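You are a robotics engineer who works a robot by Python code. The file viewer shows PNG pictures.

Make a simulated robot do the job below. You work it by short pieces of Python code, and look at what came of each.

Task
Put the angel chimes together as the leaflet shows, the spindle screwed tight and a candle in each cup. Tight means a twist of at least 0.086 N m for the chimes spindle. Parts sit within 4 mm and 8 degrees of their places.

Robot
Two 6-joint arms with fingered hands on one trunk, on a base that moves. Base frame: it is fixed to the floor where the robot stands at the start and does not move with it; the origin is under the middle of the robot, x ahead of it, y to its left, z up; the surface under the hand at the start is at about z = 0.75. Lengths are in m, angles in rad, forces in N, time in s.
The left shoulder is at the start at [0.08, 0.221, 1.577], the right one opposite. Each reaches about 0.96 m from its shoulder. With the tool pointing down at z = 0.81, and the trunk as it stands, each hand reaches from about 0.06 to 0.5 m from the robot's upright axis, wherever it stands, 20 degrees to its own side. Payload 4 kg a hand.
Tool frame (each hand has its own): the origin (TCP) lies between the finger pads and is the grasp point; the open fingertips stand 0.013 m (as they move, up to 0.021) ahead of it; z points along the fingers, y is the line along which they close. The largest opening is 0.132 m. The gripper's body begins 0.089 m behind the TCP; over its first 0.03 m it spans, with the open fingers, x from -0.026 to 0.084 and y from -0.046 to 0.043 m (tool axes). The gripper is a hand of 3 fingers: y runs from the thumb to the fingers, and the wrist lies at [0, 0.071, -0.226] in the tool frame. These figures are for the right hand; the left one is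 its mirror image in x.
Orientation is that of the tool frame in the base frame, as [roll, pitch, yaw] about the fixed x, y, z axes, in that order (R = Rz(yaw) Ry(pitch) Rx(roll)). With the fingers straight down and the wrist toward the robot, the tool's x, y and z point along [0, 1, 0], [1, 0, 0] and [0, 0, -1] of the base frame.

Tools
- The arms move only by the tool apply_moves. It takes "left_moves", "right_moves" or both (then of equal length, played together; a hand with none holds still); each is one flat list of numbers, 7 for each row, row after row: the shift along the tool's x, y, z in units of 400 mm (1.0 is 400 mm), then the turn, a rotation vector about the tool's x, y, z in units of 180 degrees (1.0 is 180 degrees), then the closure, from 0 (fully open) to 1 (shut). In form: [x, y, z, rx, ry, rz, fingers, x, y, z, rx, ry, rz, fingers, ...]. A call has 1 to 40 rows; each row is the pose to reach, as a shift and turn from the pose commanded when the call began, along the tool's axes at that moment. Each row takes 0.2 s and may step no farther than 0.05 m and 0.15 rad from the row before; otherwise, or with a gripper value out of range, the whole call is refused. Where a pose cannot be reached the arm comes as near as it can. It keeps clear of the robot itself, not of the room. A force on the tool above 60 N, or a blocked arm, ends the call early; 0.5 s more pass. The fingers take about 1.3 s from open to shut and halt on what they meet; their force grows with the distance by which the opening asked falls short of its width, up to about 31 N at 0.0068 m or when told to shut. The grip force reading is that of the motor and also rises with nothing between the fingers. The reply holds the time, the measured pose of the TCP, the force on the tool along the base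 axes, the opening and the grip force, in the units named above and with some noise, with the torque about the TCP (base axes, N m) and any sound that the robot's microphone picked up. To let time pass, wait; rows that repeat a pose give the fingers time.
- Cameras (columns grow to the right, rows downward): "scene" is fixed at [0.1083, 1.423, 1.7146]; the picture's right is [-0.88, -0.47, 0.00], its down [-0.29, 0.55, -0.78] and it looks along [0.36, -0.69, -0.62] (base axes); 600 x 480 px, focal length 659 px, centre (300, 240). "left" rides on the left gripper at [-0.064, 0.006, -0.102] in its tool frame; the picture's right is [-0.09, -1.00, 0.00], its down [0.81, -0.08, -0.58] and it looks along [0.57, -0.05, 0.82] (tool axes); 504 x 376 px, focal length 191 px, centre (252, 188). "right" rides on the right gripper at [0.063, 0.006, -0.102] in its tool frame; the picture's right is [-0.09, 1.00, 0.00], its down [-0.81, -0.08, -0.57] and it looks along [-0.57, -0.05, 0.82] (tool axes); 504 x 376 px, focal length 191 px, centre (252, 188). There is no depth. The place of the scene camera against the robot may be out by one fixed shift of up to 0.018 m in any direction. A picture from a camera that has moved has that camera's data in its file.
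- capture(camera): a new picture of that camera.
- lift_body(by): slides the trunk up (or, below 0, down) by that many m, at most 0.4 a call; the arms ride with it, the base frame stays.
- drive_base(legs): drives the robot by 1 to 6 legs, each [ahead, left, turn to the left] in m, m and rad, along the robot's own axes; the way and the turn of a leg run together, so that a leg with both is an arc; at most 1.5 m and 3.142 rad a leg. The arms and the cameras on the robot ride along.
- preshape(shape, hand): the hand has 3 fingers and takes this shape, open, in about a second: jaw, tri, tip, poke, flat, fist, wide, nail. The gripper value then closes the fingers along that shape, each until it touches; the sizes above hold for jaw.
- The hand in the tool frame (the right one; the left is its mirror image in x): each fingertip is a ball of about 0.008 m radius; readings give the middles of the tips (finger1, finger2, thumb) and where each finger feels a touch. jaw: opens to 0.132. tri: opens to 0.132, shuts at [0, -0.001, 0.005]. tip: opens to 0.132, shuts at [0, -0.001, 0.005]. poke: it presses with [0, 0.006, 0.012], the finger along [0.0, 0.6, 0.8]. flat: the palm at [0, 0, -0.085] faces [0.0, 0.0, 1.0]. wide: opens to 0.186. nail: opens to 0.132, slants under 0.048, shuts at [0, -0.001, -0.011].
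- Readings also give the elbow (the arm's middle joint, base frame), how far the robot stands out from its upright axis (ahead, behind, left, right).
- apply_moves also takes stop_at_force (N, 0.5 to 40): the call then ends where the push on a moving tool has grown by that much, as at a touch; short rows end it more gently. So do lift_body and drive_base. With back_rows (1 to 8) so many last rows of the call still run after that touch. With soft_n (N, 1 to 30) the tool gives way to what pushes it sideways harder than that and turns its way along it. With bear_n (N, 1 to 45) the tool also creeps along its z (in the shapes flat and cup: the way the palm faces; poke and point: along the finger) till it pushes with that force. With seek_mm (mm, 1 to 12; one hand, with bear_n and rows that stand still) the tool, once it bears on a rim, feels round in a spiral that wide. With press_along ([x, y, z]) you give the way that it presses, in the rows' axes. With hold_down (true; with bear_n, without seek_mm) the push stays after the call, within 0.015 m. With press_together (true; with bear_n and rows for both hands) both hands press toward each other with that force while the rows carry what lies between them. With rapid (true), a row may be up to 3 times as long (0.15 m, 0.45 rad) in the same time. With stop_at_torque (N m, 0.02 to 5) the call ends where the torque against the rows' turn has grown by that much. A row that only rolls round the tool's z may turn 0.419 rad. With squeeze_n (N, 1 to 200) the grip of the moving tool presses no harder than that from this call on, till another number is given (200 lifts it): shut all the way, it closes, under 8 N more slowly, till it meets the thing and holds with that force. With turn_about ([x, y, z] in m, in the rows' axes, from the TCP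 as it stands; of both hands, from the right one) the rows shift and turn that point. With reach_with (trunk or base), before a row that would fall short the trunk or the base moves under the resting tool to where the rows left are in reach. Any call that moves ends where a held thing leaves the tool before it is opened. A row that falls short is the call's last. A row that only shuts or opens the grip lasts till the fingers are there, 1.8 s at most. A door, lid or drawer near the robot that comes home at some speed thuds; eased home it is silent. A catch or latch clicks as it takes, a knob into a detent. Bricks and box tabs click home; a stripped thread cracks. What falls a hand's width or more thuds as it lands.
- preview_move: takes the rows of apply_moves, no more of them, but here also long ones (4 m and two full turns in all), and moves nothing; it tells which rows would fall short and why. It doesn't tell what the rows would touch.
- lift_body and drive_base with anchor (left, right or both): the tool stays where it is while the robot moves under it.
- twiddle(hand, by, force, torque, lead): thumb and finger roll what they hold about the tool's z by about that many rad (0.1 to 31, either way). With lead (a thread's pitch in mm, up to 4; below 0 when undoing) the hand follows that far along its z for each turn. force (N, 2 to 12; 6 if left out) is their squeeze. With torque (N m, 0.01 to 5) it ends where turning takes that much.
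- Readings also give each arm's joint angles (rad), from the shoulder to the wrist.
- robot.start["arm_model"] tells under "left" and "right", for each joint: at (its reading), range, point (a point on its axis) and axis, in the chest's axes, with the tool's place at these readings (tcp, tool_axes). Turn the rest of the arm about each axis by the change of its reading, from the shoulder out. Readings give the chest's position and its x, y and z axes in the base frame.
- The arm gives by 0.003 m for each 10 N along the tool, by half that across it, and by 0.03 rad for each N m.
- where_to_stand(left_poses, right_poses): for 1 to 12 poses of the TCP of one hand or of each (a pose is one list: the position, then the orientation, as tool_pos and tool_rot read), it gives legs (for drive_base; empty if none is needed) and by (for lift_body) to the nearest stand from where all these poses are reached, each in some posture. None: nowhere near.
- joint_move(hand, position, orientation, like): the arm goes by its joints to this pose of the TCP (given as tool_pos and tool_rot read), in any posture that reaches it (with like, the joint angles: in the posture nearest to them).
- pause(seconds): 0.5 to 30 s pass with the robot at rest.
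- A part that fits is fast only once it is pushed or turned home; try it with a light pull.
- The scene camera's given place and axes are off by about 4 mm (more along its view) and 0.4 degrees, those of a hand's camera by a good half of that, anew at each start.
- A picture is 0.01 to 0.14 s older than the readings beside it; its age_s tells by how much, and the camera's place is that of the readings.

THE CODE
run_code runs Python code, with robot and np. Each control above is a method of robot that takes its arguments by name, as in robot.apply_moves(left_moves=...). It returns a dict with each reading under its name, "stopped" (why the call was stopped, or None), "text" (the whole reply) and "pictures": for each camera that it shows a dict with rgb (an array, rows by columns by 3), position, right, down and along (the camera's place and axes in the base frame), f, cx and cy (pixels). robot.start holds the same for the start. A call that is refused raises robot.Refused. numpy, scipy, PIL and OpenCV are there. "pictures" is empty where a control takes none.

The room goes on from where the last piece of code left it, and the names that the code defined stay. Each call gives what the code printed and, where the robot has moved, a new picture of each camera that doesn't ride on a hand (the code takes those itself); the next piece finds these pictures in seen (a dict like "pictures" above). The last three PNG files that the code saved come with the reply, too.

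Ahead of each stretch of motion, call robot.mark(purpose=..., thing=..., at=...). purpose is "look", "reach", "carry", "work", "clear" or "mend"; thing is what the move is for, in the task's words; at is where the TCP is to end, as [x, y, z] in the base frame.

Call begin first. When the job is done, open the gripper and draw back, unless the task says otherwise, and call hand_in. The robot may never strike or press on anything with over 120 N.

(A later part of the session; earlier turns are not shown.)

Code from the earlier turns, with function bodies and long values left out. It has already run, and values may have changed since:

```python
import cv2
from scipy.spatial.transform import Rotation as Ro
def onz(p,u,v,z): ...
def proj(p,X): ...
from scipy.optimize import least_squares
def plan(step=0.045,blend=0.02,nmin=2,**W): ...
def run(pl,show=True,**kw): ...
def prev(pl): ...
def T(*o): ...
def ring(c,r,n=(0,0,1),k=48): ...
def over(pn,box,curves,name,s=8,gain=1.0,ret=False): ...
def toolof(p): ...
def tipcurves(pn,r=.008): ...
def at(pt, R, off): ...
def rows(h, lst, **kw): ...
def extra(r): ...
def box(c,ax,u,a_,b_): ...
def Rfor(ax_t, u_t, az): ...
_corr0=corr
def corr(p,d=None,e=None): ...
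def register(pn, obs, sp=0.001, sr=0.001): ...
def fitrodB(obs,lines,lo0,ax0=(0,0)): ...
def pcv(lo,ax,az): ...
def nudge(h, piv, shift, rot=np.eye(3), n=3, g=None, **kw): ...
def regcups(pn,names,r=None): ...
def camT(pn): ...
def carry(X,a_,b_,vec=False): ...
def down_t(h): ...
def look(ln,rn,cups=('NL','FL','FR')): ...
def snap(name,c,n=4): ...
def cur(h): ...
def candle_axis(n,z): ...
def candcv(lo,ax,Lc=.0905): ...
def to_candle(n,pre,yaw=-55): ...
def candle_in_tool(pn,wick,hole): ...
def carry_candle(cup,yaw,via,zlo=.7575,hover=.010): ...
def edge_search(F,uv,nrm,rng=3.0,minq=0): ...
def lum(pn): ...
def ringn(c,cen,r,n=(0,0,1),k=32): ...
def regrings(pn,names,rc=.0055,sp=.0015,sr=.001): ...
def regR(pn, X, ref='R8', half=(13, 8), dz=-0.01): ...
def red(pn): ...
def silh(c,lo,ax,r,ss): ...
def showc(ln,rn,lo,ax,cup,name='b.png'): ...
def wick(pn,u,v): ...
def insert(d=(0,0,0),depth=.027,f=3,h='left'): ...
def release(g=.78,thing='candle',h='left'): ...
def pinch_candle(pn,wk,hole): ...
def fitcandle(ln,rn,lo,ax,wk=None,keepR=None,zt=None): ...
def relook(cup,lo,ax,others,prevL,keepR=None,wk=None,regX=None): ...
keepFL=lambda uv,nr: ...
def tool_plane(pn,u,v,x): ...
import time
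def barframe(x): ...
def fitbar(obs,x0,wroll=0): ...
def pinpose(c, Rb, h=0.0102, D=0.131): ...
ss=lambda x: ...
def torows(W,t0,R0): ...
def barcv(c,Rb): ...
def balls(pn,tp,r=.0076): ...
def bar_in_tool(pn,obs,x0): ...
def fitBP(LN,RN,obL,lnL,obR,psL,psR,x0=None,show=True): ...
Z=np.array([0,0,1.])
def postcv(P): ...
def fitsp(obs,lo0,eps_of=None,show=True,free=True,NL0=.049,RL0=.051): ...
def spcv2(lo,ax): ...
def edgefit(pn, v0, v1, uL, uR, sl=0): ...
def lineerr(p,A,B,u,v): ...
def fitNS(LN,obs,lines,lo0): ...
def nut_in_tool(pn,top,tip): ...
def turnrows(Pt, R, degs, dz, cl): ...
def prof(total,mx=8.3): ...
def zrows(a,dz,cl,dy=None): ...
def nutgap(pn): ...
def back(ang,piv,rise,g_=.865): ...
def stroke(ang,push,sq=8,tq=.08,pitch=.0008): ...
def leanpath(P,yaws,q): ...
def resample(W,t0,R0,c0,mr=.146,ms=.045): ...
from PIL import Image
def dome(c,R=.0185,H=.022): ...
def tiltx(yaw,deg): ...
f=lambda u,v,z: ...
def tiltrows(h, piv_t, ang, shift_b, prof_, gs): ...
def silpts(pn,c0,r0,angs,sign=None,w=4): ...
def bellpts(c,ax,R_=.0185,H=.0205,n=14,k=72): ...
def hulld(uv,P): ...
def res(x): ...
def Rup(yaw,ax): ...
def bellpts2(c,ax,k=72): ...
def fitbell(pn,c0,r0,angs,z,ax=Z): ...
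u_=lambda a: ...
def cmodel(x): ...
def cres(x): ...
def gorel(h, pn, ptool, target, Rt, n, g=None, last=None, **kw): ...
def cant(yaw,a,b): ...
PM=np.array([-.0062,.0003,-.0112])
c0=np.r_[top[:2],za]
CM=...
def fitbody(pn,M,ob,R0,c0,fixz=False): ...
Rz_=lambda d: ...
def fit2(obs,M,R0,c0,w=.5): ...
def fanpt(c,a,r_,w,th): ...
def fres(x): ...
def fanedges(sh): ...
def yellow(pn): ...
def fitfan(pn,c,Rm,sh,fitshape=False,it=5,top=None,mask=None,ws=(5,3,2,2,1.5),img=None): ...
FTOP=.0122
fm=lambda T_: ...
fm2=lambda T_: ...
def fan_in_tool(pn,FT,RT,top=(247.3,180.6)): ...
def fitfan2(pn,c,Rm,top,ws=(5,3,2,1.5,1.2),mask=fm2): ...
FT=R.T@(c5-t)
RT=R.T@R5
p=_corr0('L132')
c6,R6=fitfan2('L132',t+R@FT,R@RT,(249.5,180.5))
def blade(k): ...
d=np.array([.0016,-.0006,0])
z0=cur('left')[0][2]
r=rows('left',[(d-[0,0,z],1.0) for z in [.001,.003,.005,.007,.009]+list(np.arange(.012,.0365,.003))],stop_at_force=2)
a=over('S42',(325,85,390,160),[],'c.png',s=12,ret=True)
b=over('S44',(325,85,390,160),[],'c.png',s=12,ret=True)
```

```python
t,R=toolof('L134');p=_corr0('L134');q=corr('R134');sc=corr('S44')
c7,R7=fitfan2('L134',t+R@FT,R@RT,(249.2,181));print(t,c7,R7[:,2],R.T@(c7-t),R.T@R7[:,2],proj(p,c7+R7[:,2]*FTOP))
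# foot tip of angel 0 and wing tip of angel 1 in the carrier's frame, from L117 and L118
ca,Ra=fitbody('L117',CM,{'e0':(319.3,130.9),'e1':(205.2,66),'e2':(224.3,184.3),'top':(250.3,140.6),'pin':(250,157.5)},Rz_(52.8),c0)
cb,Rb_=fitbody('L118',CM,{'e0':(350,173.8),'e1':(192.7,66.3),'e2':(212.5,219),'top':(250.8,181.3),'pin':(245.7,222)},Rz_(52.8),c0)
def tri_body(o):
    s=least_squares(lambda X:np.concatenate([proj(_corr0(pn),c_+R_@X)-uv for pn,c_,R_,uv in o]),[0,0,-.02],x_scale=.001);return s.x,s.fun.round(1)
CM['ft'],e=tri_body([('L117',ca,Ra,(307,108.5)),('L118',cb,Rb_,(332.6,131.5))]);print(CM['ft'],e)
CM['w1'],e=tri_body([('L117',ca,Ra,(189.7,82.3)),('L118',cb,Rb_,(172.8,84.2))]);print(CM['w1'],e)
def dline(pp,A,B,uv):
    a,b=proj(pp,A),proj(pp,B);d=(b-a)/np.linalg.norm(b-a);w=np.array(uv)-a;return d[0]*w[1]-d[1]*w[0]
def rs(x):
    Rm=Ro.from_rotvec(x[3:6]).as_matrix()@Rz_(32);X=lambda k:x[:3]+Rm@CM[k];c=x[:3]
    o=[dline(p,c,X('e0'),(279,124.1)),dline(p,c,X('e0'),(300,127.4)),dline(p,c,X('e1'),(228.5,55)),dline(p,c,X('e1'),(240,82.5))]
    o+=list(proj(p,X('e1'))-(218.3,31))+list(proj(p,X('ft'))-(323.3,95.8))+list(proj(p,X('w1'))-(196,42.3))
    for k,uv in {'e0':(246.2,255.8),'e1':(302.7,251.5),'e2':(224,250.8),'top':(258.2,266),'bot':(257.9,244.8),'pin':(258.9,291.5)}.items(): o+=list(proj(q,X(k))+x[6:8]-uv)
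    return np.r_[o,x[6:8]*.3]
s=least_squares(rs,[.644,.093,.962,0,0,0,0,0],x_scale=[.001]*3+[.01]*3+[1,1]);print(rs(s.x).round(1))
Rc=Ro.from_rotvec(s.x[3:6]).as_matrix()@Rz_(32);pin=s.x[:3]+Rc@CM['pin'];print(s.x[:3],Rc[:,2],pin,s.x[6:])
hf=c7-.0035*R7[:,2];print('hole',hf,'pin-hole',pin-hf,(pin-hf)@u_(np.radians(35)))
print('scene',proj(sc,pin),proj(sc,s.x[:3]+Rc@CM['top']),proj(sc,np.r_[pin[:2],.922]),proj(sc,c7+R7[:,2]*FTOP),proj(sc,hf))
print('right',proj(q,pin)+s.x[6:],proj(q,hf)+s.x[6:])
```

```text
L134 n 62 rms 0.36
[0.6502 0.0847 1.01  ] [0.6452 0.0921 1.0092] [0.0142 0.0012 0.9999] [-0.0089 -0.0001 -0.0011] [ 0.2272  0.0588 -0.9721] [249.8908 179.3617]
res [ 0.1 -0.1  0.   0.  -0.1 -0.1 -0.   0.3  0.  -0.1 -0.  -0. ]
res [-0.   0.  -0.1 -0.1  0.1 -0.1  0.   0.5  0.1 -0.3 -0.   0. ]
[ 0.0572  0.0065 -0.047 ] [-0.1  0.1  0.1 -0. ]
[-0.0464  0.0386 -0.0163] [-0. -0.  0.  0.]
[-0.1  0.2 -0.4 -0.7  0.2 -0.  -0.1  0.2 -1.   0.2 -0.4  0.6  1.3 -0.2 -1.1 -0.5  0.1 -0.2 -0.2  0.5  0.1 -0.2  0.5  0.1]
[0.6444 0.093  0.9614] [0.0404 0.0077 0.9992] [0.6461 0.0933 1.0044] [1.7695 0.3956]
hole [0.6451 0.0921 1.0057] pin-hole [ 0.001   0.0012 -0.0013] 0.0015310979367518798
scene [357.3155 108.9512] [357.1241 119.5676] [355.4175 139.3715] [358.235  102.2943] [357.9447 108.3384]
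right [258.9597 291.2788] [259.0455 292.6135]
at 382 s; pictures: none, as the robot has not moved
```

```python
robot.mark(purpose='carry',thing='fan',at=[0.6514,0.0872,0.982])
d=np.array([.0013,.0010,0]);z0=cur('left')[0][2]
r=rows('left',[([0,0,.0015],1.0),(d+[0,0,.002],1.0)]+[(d-[0,0,z],1.0) for z in [0,.002,.004]+list(np.arange(.007,.0325,.003))],stop_at_force=2);time.sleep(.7);extra(r)
snap('L135','left');snap('R135','right');print('down',z0-cur('left')[0][2])
over('L135',(120,20,400,270),[],'a.png',s=4,gain=1.1)
over('R135',(200,220,320,320),[],'b.png',s=11,gain=1.2)
```

```text
t 385.3 stopped: stopped in row 14 (left hand): the force on the tool changed by as much as was asked; the commanded pose now lies on the row's line, as far along as the tool got
  left [0.6513, 0.0879, 0.9829] [175.78 -12.72 -54.89] F [-0.1, -0.6, 0.0] M [0.01, 0.02, 0.04] gap 0.0053 g 7.9
  right [0.554, -0.0263, 0.9326] [ 179.74   29.97 -125.25] F [0.6, -0.9, -0.6] M [0.02, -0.01, 0.0] gap 0.1318 g 0.1
   left_fingertips [[-0.0117, 0.0126, -0.0102], [0.0118, 0.0051, -0.0132], [0.0002, -0.0125, -0.0115]]
   left_touch [[-0.0098, 0.0085, -0.0072], None, [-0.0025, -0.0074, -0.0099]]
   right_fingertips [[0.0129, 0.0738, 0.0045], [-0.0122, 0.0744, 0.0051], [-0.0008, -0.0755, 0.004]]
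   left joints allow a turn about the tool's z of [1.047, -0.698]
   stopped in row 14 (left hand) the force on the tool changed by as much as was asked; the commanded pose now lies on the row's line, as far along as the tool got
down 0.02781667287603584
at 385 s; pictures: scene, a.png, b.png
```

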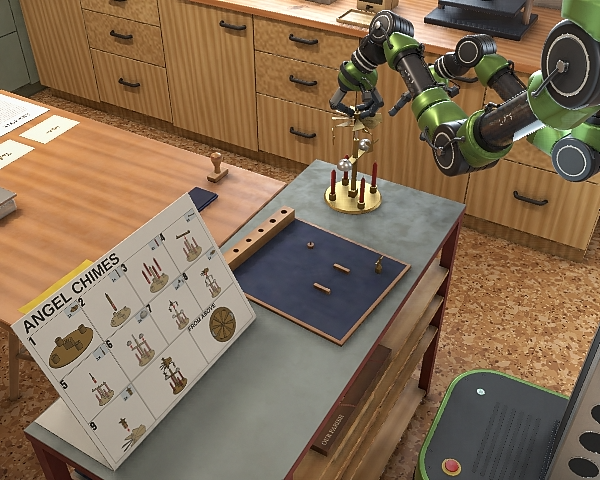

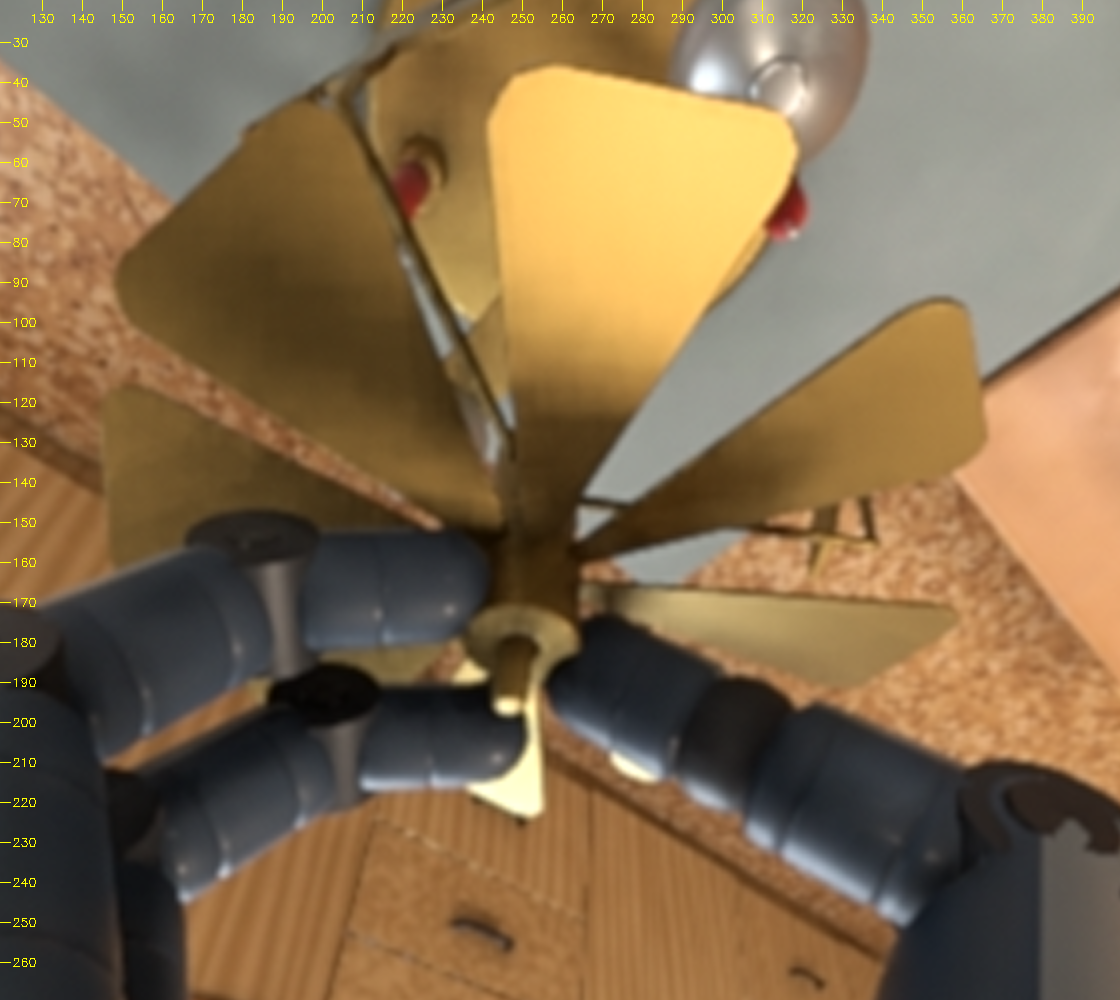

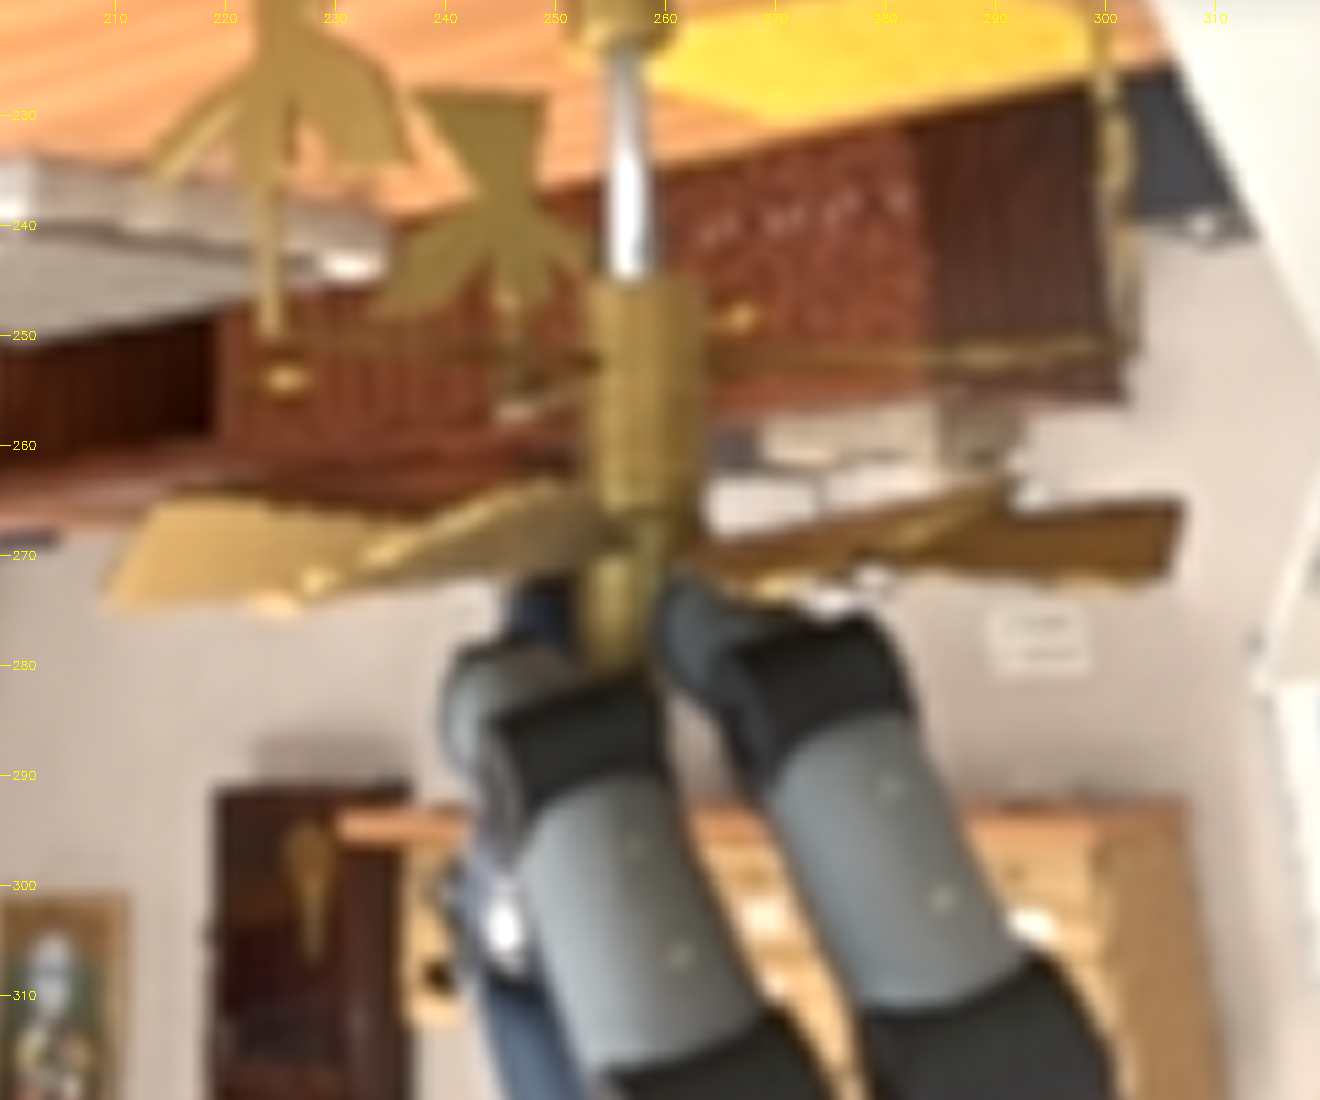

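```python
ST=np.array([.470,.342,.78]);ims=[]
for pn in ['L102','L111','L113','L109','L125','L117','S44','L1','L2','L3']:
    pp=corr(pn);uv=proj(pp,ST);dep=(ST-pp['position'])@pp['along']
    print(pn,uv.round(0),round(dep,3))
    if dep>0 and 10<uv[0]<pp['rgb'].shape[1]-10 and 10<uv[1]<pp['rgb'].shape[0]-10:
        h=40 if pn[0]=='L' else 16;s_=400//(2*h)
        ims.append(cv2.resize(over(pn,(uv[0]-h,uv[1]-h,uv[0]+h,uv[1]+h),[],'a.png',s=s_,gain=1.5,ret=True),(400,400)))
while len(ims)%4: ims.append(np.zeros((400,400,3),np.uint8))
Image.fromarray(np.vstack([np.hstack(ims[i:i+4]) for i in range(0,len(ims),4)])).save('a.png')
```

```text
L102 [271. 287.] 0.154
L111 [256. 303.] 0.187
L113 [254. 306.] 0.186
L109 [142. 273.] 0.199
L125 [ -80. -202.] 0.069
L117 [-53.  48.] 0.145
S44 [379. 263.] 1.471
L1 [ 410. -960.] 0.072
L2 [188.   9.] 0.332
L3 [128. -32.] 0.17
at 385 s; pictures: a.png
```

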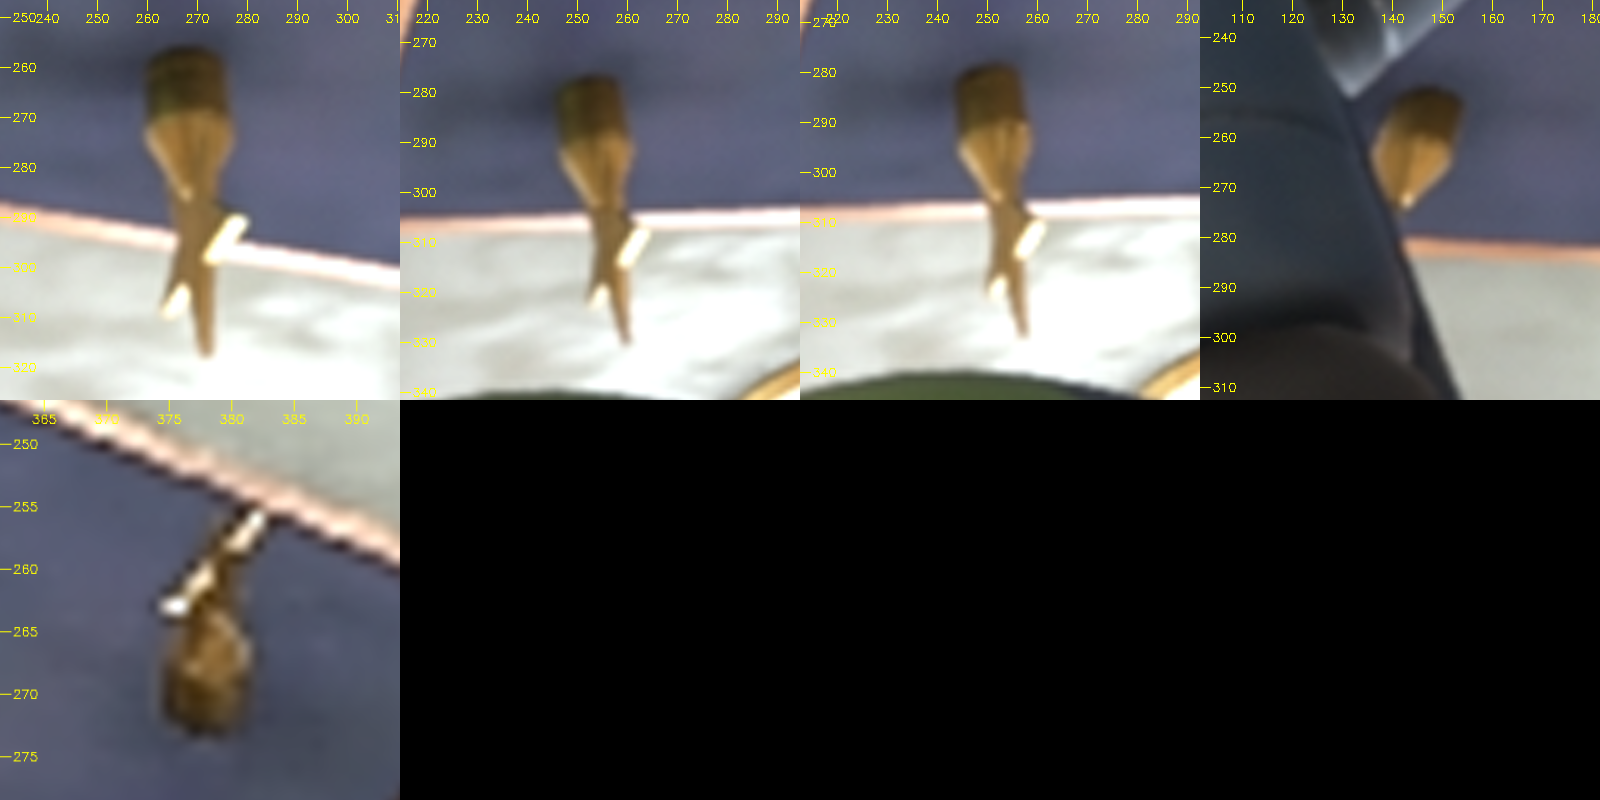

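```python
print('near tip',T(('L102',278.5,290.5),('L111',263.5,307.5),('S44',375,263)))
print('far tip',T(('L102',263.5,309.5),('L111',253.3,322.5),('S44',382,256)))
print('head',T(('L102',271.7,317.5),('L111',259.5,330),('S44',378,260.5)))
print('sleeve top',T(('L102',268.5,274),('L111',253.5,292),('L109',144,264.5),('S44',378,266.7)))
print('near foot',onz(corr('L102'),267.7,255.5,.7585),onz(corr('L111'),252.5,276.3,.7585),onz(corr('S44'),377.5,273.7,.7585))
pp=corr('L102');print('dia',17.5*((ST-[0,0,.01]-pp['position'])@pp['along'])/191)
```

```text
near tip (array([0.4723, 0.357 , 0.7904]), [[1.9, 1.0], [-0.3, -0.6], [0.5, 0.1]])
far tip (array([0.4673, 0.3291, 0.7919]), [[1.8, 0.7], [-0.4, -0.3], [0.4, 0.2]])
head (array([0.462 , 0.3701, 0.8119]), [[1.8, -1.0], [-0.5, 0.8], [0.3, -0.0]])
sleeve top (array([0.4691, 0.3434, 0.7705]), [[1.1, 0.8], [0.2, 0.0], [0.1, -0.5], [0.5, 0.2]])
near foot [0.4661 0.3527 0.7585] [0.4682 0.3519 0.7585] [0.4666 0.3527 0.7585]
dia 0.014823141819470337
at 385 s; pictures: none, as the robot has not moved
```

```python
p0,R0=cur('left')
robot.mark(purpose='clear',thing='fan',at=(p0+[0,0,.045]).tolist())
r=rows('left',[([0,0,0],.835)]);extra(r)
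STAR=np.array([.4692,.3445,.7585]);Rs_=cant(-62,-1.5,2)
hov=at(STAR+[0,0,.066],Rs_,PM)
W=[(p0+[0,0,.052],R0,.835),(np.array([.575,.22,1.03]),cant(-58,-2,6),.78),(np.array([.48,.335,.88]),Rs_,.76),(hov,Rs_,.76)]
pl=plan(step=.045,blend=.025,left=W);r=prev(pl)
if 'every row is in reach' in r['text']:
    robot.mark(purpose='reach',thing='top piece',at=hov.tolist())
    r=run(pl);time.sleep(.7);extra(r);snap('L136','left');snap('R136','right');snap('S45','scene')
    over('L136',(190,100,320,220),[STAR,ring(STAR,.007),ring(STAR+[0,0,.014],.007)],'a.png',s=10,gain=1.4)
    over('R136',(200,200,320,310),[],'b.png',s=10,gain=1.1)
```

```text
t 386.4 stopped: None
  left [0.6511, 0.0879, 0.9829] [175.78 -12.72 -54.89] F [-0.1, 0.4, 0.9] M [-0.01, -0.02, -0.02] gap 0.0231 g 0.1
  right [0.5538, -0.0262, 0.9328] [ 179.74   29.97 -125.25] F [-0.1, -0.3, 0.5] M [0.01, 0.02, 0.02] gap 0.1318 g 0.0
   left_mean force [-0.21, -0.21, 0.2]
   left_fingertips [[-0.0121, 0.0189, -0.0113], [0.0119, 0.0181, -0.0115], [0.0001, -0.0213, -0.0115]]
   right_mean force [-0.04, 0.15, -0.1]
   right_fingertips [[0.0129, 0.0738, 0.0045], [-0.0122, 0.0744, 0.0051], [-0.0008, -0.0755, 0.004]]
   left joints allow a turn about the tool's z of [1.047, -0.698]
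[15] every row is in reach
left fingertips at the last pose, as now bent (base frame): [[0.453, 0.341, 0.823], [0.465, 0.321, 0.824], [0.494, 0.35, 0.823]]
t 390.8 stopped: None
  left [0.4749, 0.339, 0.8114] [178.88  -2.06 -62.05] F [1.0, 0.3, -0.3] M [-0.01, 0.0, 0.01] gap 0.0318 g 0.1
  right [0.5524, -0.0251, 0.9334] [ 179.74   29.97 -125.25] F [0.5, 0.0, -0.2] M [-0.01, 0.0, -0.04] gap 0.1318 g 0.1
   left_fingertips [[-0.0126, 0.0247, -0.0111], [0.0123, 0.0241, -0.0114], [-0.0006, -0.0249, -0.012]]
   right_fingertips [[0.0129, 0.0738, 0.0045], [-0.0122, 0.0744, 0.0051], [-0.0008, -0.0755, 0.004]]
   left joints allow a turn about the tool's z of [0.698, -0.873]
at 391 s; pictures: scene, a.png, b.png
```

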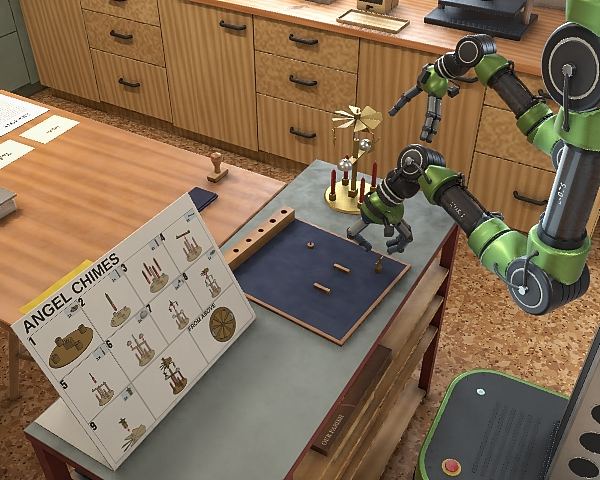

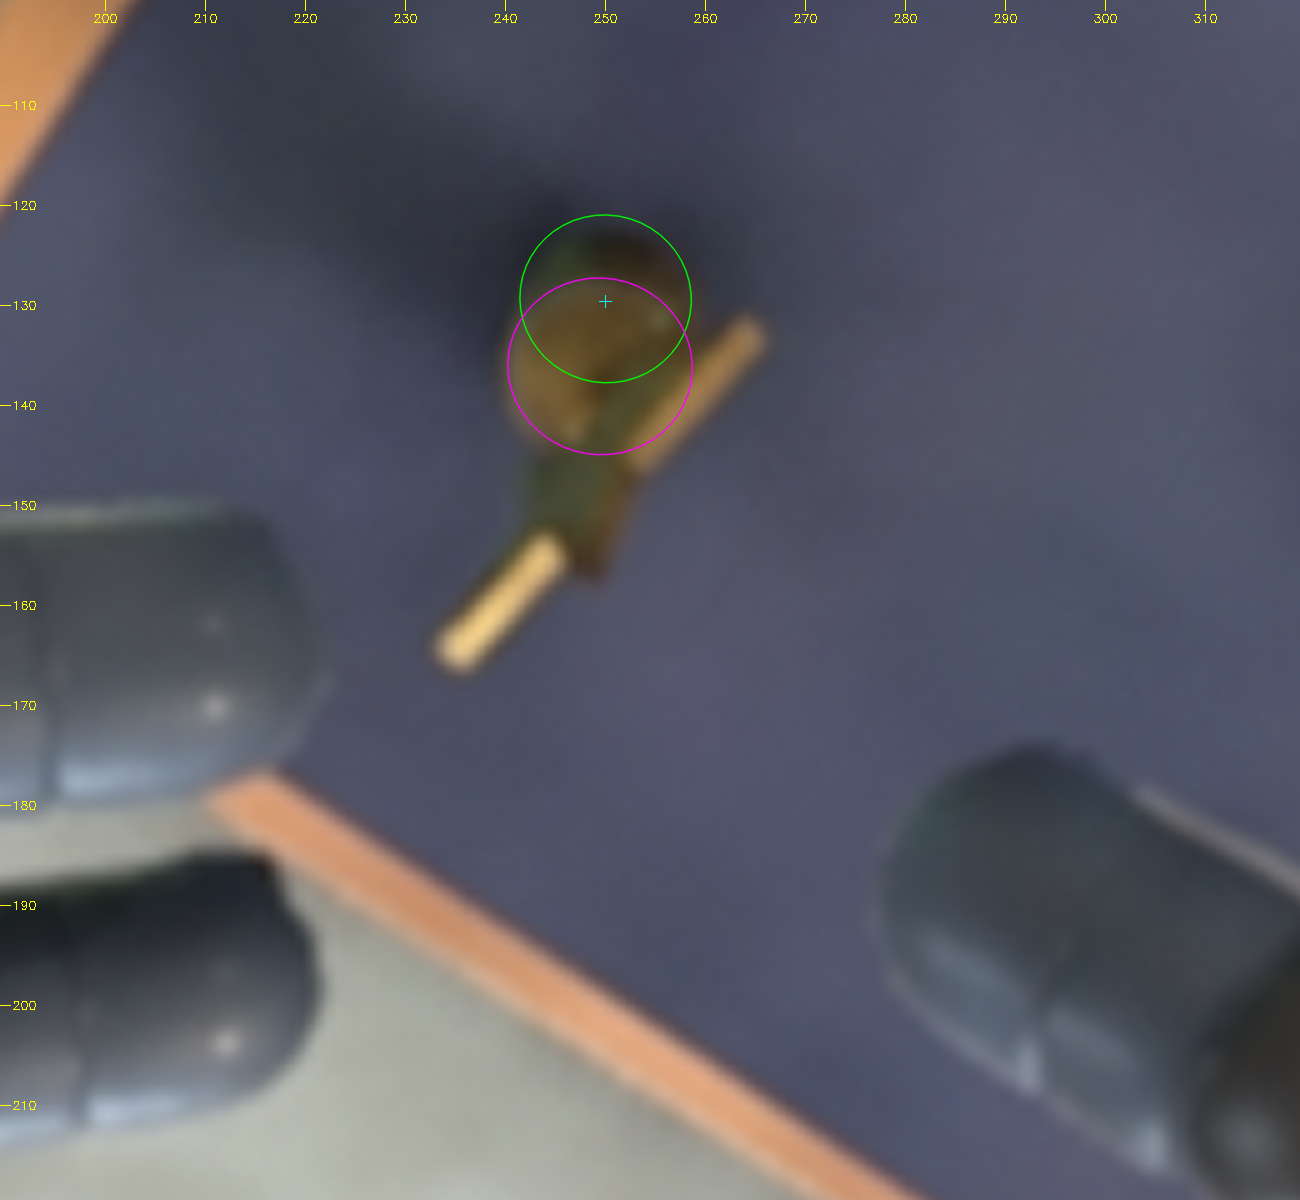

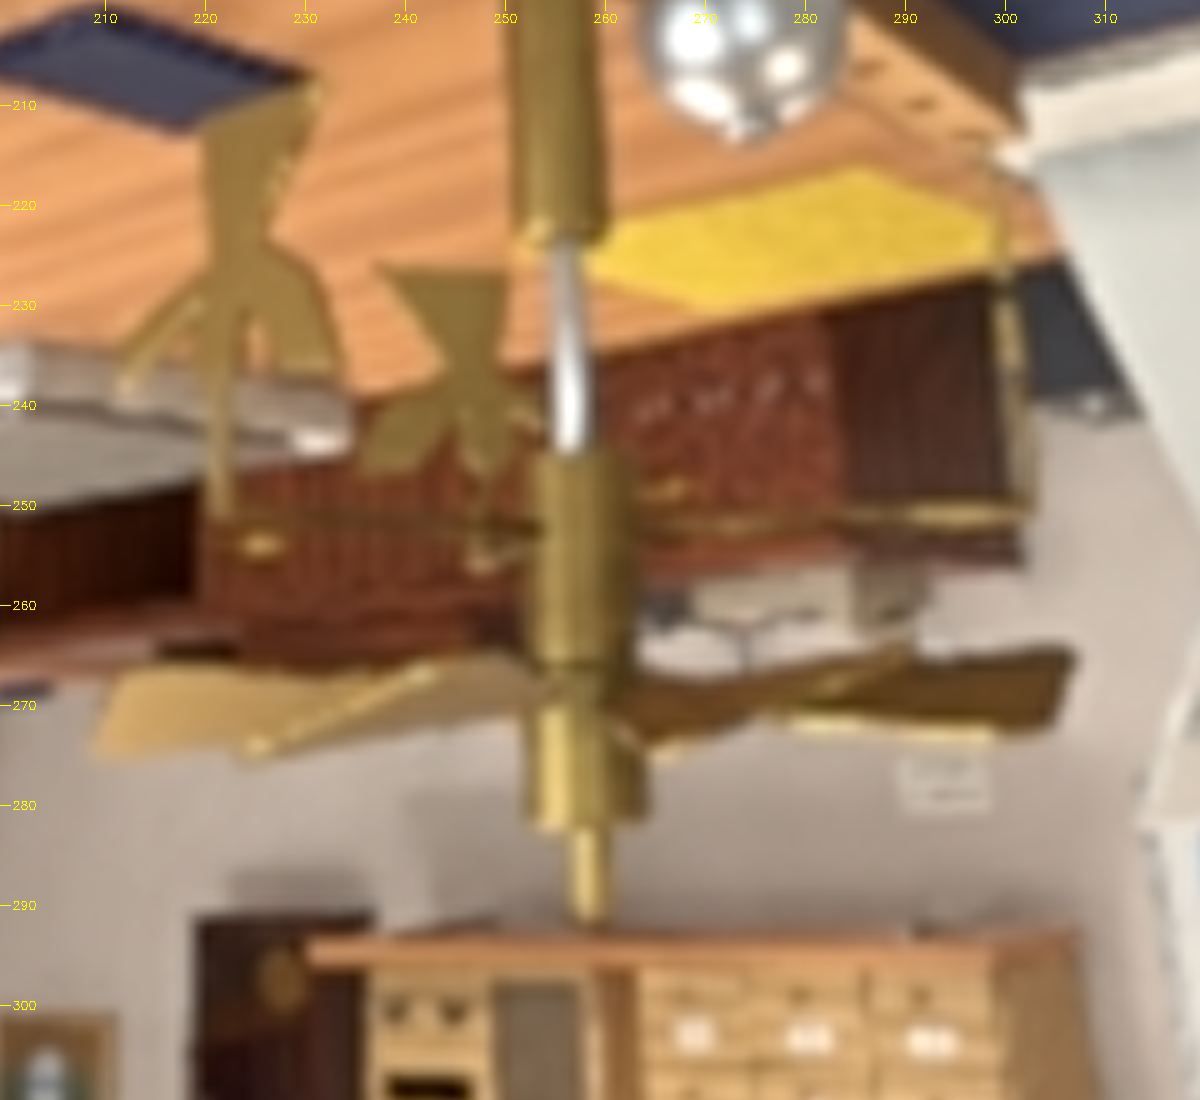

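```python
t,R=toolof('L136');print(t);sb=STAR+.0009*R[:,0]*[1,1,0]
robot.mark(purpose='reach',thing='top piece',at=at(sb+[0,0,.010],Rs_,PM).tolist())
r=gorel('left','L136',PM,sb+[0,0,.0145],Rs_,5,g=.76)
r=rows('left',[([0,0,-z],.81) for z in [.002,.004,.006,.008,.010]],stop_at_force=2)
time.sleep(.6);extra(r);snap('L137','left')
t,R=toolof('L137');sb=t+R@PM;sb[2]=t[2]+.001
over('L137',(200,130,310,240),[ring(sb,.007),ring(sb+[0,0,.014],.007)]+tipcurves('L137'),'a.png',s=11,gain=1.6)
```

```text
[0.4754 0.3381 0.8134]
t 392.2 stopped: None
  left [0.4718, 0.3375, 0.7604] [178.3   -1.89 -62.11] F [0.1, -0.5, 0.0] M [0.0, 0.0, -0.01] gap 0.0318 g 0.1
  right [0.5524, -0.0251, 0.9334] [ 179.74   29.97 -125.25] F [-0.2, -0.2, 0.7] M [0.04, -0.01, 0.02] gap 0.1318 g 0.0
t 393.6 stopped: stopped in row 4 (left hand): the force on the tool changed by as much as was asked; the commanded pose now lies on the row's line, as far along as the tool got
  left [0.4717, 0.3391, 0.7571] [178.25  -1.89 -62.05] F [-0.2, -0.9, 0.1] M [0.0, 0.01, -0.01] gap 0.0248 g 0.1
  right [0.5525, -0.0251, 0.9333] [ 179.74   29.97 -125.25] F [0.0, -1.2, -0.5] M [0.01, 0.0, 0.05] gap 0.1318 g 0.0
   left_fingertips [[-0.0114, 0.02, -0.011], [0.0122, 0.019, -0.0113], [0.0002, -0.0211, -0.0126]]
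   left_touch [None, None, [-0.0054, -0.0195, 0.0001]]
   right_fingertips [[0.0129, 0.0738, 0.0045], [-0.0122, 0.0744, 0.0051], [-0.0008, -0.0755, 0.004]]
   left joints allow a turn about the tool's z of [0.698, -1.222]
   stopped in row 4 (left hand) the force on the tool changed by as much as was asked; the commanded pose now lies on the row's line, as far along as the tool got
at 394 s; pictures: scene, a.png
```

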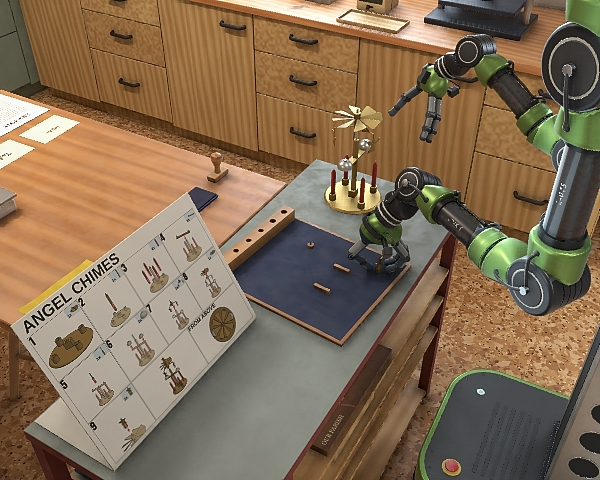

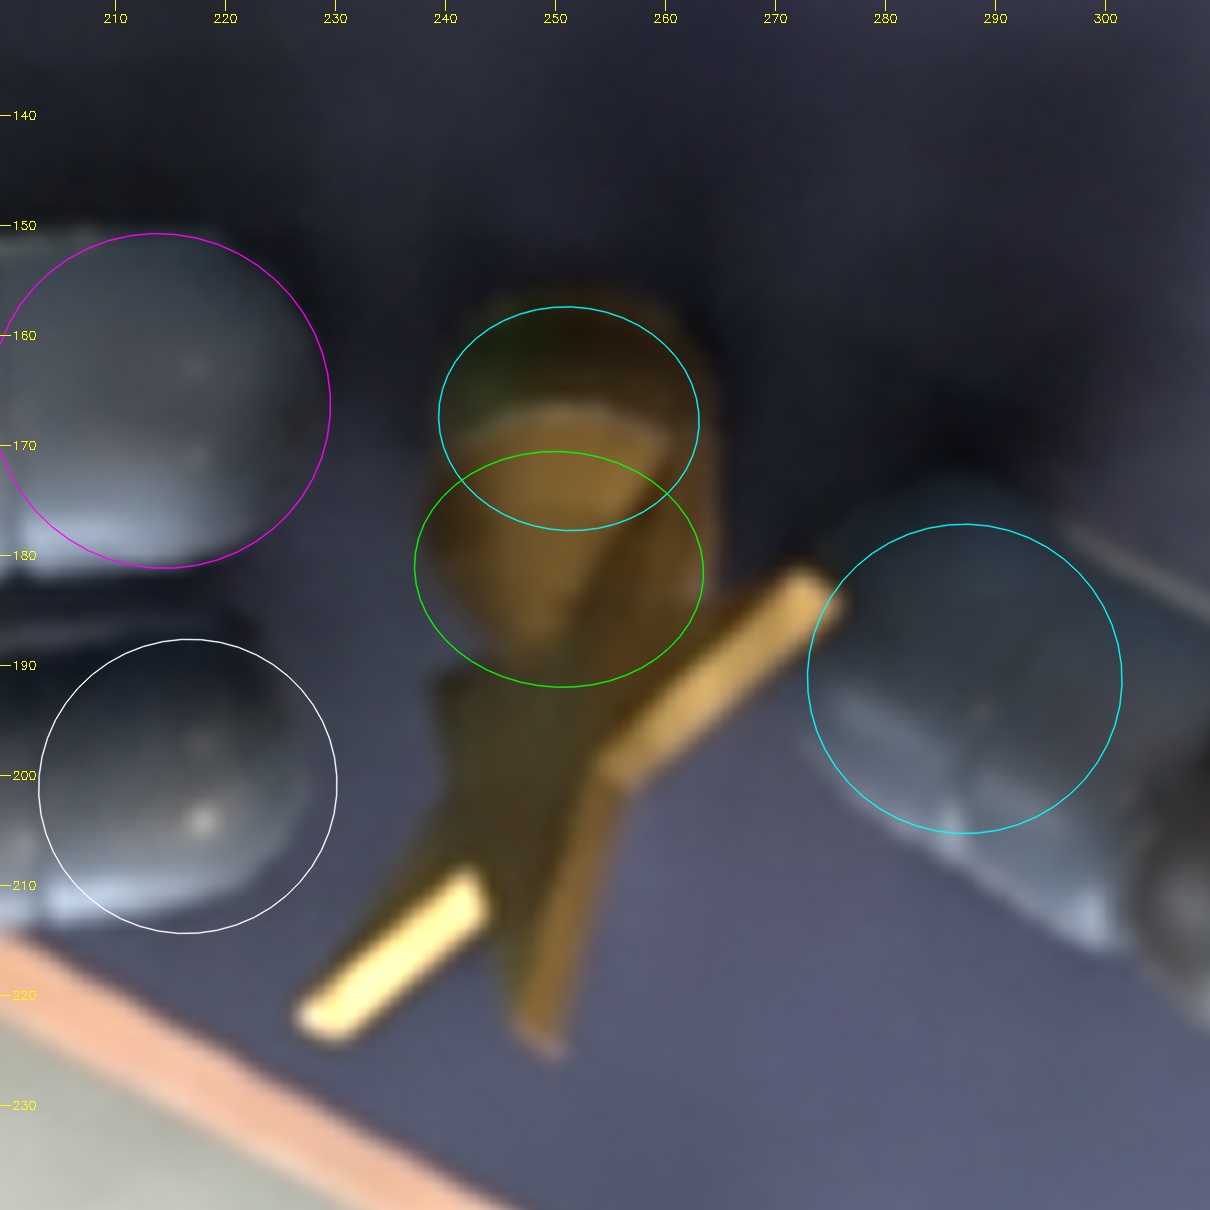

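```python
R=cur('left')[1];d=-.0006*R[:,0]*[1,1,0]
robot.mark(purpose='reach',thing='top piece',at=[0.4714,0.3396,0.757])
r=rows('left',[(d,1.0)]*3,squeeze_n=8);time.sleep(.6);extra(r);snap('L138','left')
robot.mark(purpose='carry',thing='top piece',at=[0.4714,0.3396,0.777])
r=rows('left',[([0,0,z],1.0) for z in [.002,.006,.013,.020]]);time.sleep(.8);extra(r);snap('L139','left')
a=over('L138',(205,135,300,240),tipcurves('L138'),'a.png',s=8,gain=1.6,ret=True);b=over('L139',(205,135,300,240),tipcurves('L139'),'a.png',s=8,gain=1.6,ret=True);Image.fromarray(np.hstack([a,b])).save('a.png')
```

```text
t 395.2 stopped: None
  left [0.4728, 0.3384, 0.7564] [178.19  -1.89 -62.05] F [0.2, 0.4, 1.2] M [-0.02, -0.02, 0.01] gap 0.0048 g 7.8
  right [0.5524, -0.0251, 0.9335] [ 179.74   29.97 -125.25] F [0.1, -0.6, 0.0] M [0.04, 0.0, 0.0] gap 0.1318 g 0.0
   left_mean force [-0.23, 0.0, -0.02]
   left_fingertips [[-0.0122, 0.0142, -0.01], [0.0116, 0.0045, -0.0127], [0.0007, -0.01, -0.0127]]
   left_touch [[-0.0088, 0.0079, -0.0124], None, [-0.0032, -0.0038, -0.0132]]
   right_mean force [-0.01, -0.19, 0.06]
   right_fingertips [[0.0129, 0.0738, 0.0045], [-0.0122, 0.0744, 0.0051], [-0.0008, -0.0755, 0.004]]
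   left joints allow a turn about the tool's z of [0.698, -1.222]
t 396.5 stopped: None
  left [0.4718, 0.3396, 0.7773] [178.36  -1.95 -61.99] F [-0.2, -0.2, -0.5] M [0.01, 0.01, -0.01] gap 0.0048 g 7.5
  right [0.5524, -0.0251, 0.9335] [ 179.74   29.97 -125.25] F [0.1, -0.2, -0.5] M [0.01, -0.01, -0.01] gap 0.1318 g 0.0
   left_fingertips [[-0.0122, 0.0142, -0.01], [0.0116, 0.0045, -0.0127], [0.0007, -0.01, -0.0127]]
   left_touch [[-0.0089, 0.0081, -0.0116], None, [-0.0025, -0.0043, -0.0131]]
   right_fingertips [[0.0129, 0.0738, 0.0045], [-0.0122, 0.0744, 0.0051], [-0.0008, -0.0755, 0.004]]
   left joints allow a turn about the tool's z of [0.698, -1.047]
at 396 s; pictures: scene, a.png
```

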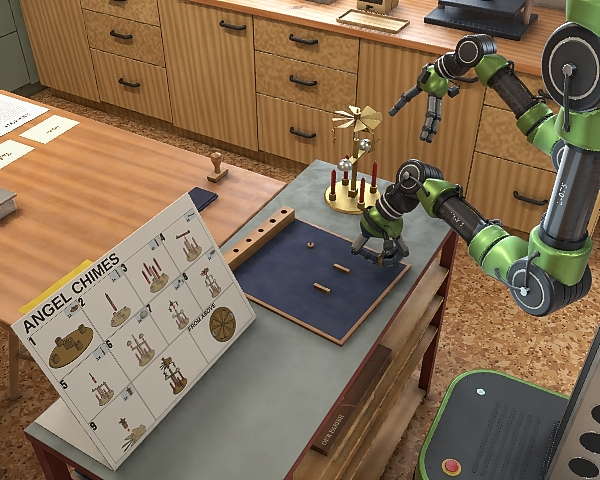

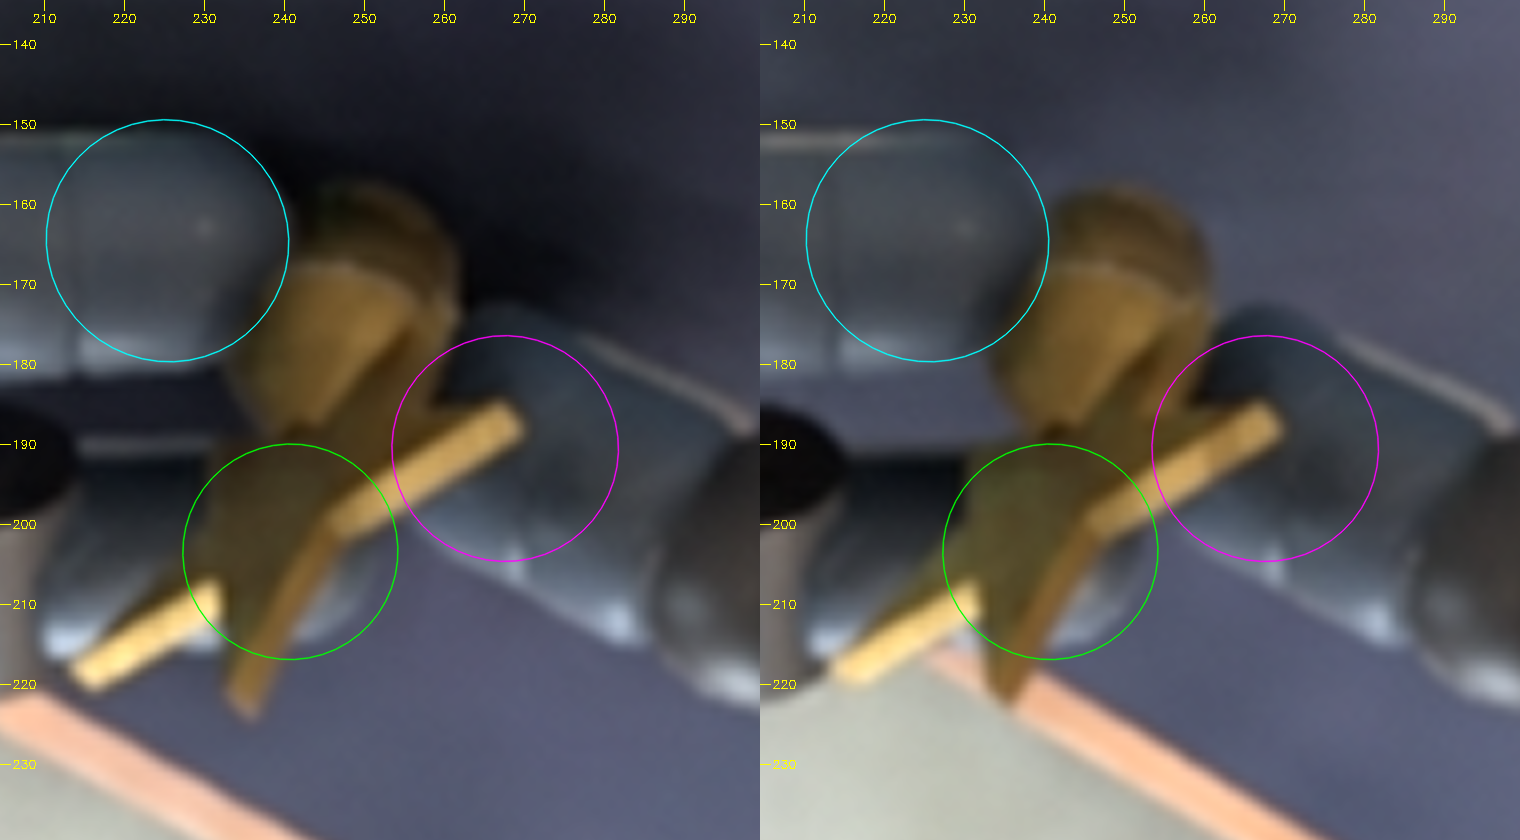

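```python
def smodel(w,hw,hh): return {'wr':np.array([w,0,hw]),'wl':np.array([-w,0,hw]),'hd':np.array([0,0,hh])}
def circ_d(pp,c,ax,r_,uv):
    return cv2.pointPolygonTest(proj(pp,ring(c,r_,ax,96)).astype(np.float32),(float(uv[0]),float(uv[1])),True)
O={'L136':({'wr':(264.3,133),'wl':(235.5,164.5),'hd':(248.7,156.5)},[(250,122.5)],[(249.5,128.3),(240,136.5)]),
   'L137':({'wr':(273.5,184),'wl':(229.5,222),'hd':(249,224)},[(251,155.5),(262.5,161)],[(251,166.2),(237.5,177),(265,177)]),
   'L102':({'wr':(278.5,290.5),'wl':(263.5,309.5),'hd':(271.7,317.3)},[(267.7,255.5)],[(268,268.5),(259.7,273.5),(277.2,273.5)])}
def njac(f,st): return lambda x:np.array([(f(x+e)-f(x-e))/(2*s_) for e,s_ in zip(np.diag(st),st)]).T
def rs(x):
    M=smodel(*x[3:6]);o=[]
    for i,(pn,(pts,bo,to)) in enumerate(O.items()):
        pp=_corr0(pn);c=np.array([x[0],x[1],.758])+x[8+3*i:11+3*i];o+=list(x[8+3*i:11+3*i]*500)
        for k,uv in pts.items(): o+=list(proj(pp,c+Rz_(np.degrees(x[2]))@M[k])-uv)
        o+=[circ_d(pp,c,Z,x[6],uv) for uv in bo]+[circ_d(pp,c+Z*x[7],Z,x[6],uv) for uv in to]
    return np.array(o)
x0=np.r_[.4692,.3440,np.radians(80),.014,.032,.04,.0075,.012,np.zeros(9)]
s=least_squares(rs,x0,jac=njac(rs,[1e-4]*17),x_scale=[.001,.001,.05]+[.001]*14);print(s.x.round(4),rs(s.x).round(1));XS=s.x.copy();SM=smodel(*XS[3:6])
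def fitstar(pn,c,Rm,pts,bo,to,ptsR=None):
    pp=_corr0(pn)
    def rs(x):
        R_=Ro.from_rotvec(x[3:6]).as_matrix()@Rm;cc=c+x[:3];o=[]
        for k,uv in pts.items(): o+=list(proj(pp,cc+R_@SM[k])-uv)
        o+=[circ_d(pp,cc,R_[:,2],XS[6],uv) for uv in bo]+[circ_d(pp,cc+R_[:,2]*XS[7],R_[:,2],XS[6],uv) for uv in to]
        t,R=toolof(pn);o.append((R.T@(cc+R_[:,2]*.0105-t)-PM)[2]*700)
        return np.array(o)
    s=least_squares(rs,np.zeros(6),jac=njac(rs,[1e-4]*3+[2e-3]*3),x_scale=[.001]*3+[.03]*3);print(rs(s.x).round(1))
    return c+s.x[:3],Ro.from_rotvec(s.x[3:6]).as_matrix()@Rm
t,R=toolof('L139')
cs,Rs2=fitstar('L139',t+R@(PM+[0,0,.0105]),Rz_(70),{'wr':(268.3,187),'wl':(215.5,218.5),'hd':(235.3,222.3)},[(249,157.3),(259,162.5)],[(246.5,167.3),(232.7,178),(261,176)])
SB=R.T@(cs-t);RS=R.T@Rs2;print(Rs2[:,2],SB,RS[:,2])
over('L139',(205,135,300,240),[ring(cs,XS[6],Rs2[:,2]),ring(cs+Rs2[:,2]*XS[7],XS[6],Rs2[:,2])]+[cs+Rs2@v for v in SM.values()],'a.png',s=10,gain=1.6)
```

```text
[ 0.4692  0.3435  1.4487  0.0156  0.0335  0.0447  0.0074  0.0121  0.0012 -0.0004 -0.0004 -0.0001  0.0001  0.0009 -0.001   0.0002 -0.0005] [ 0.6 -0.2 -0.2  0.  -0.1 -0.2 -0.2 -0.3  0.9  0.2  0.6 -0.4 -0.1  0.1  0.4  0.2  0.2  0.1  0.2 -0.4 -0.5 -0.   0.2 -0.3 -0.2 -0.1 -0.5  0.1 -0.3 -0.3 -0.
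  0.2 -0.2  0.   0.1 -0.2 -0.  -0.1  0.2]
[ 0.   0.4  0.4  0.   0.  -0.5 -0.   0.5  0.2 -0.3 -1.2 -0.8]
[-0.1043  0.0089  0.9945] [-0.0061  0.001  -0.0019] [-0.0246  0.1187 -0.9926]
at 396 s; pictures: a.png
```

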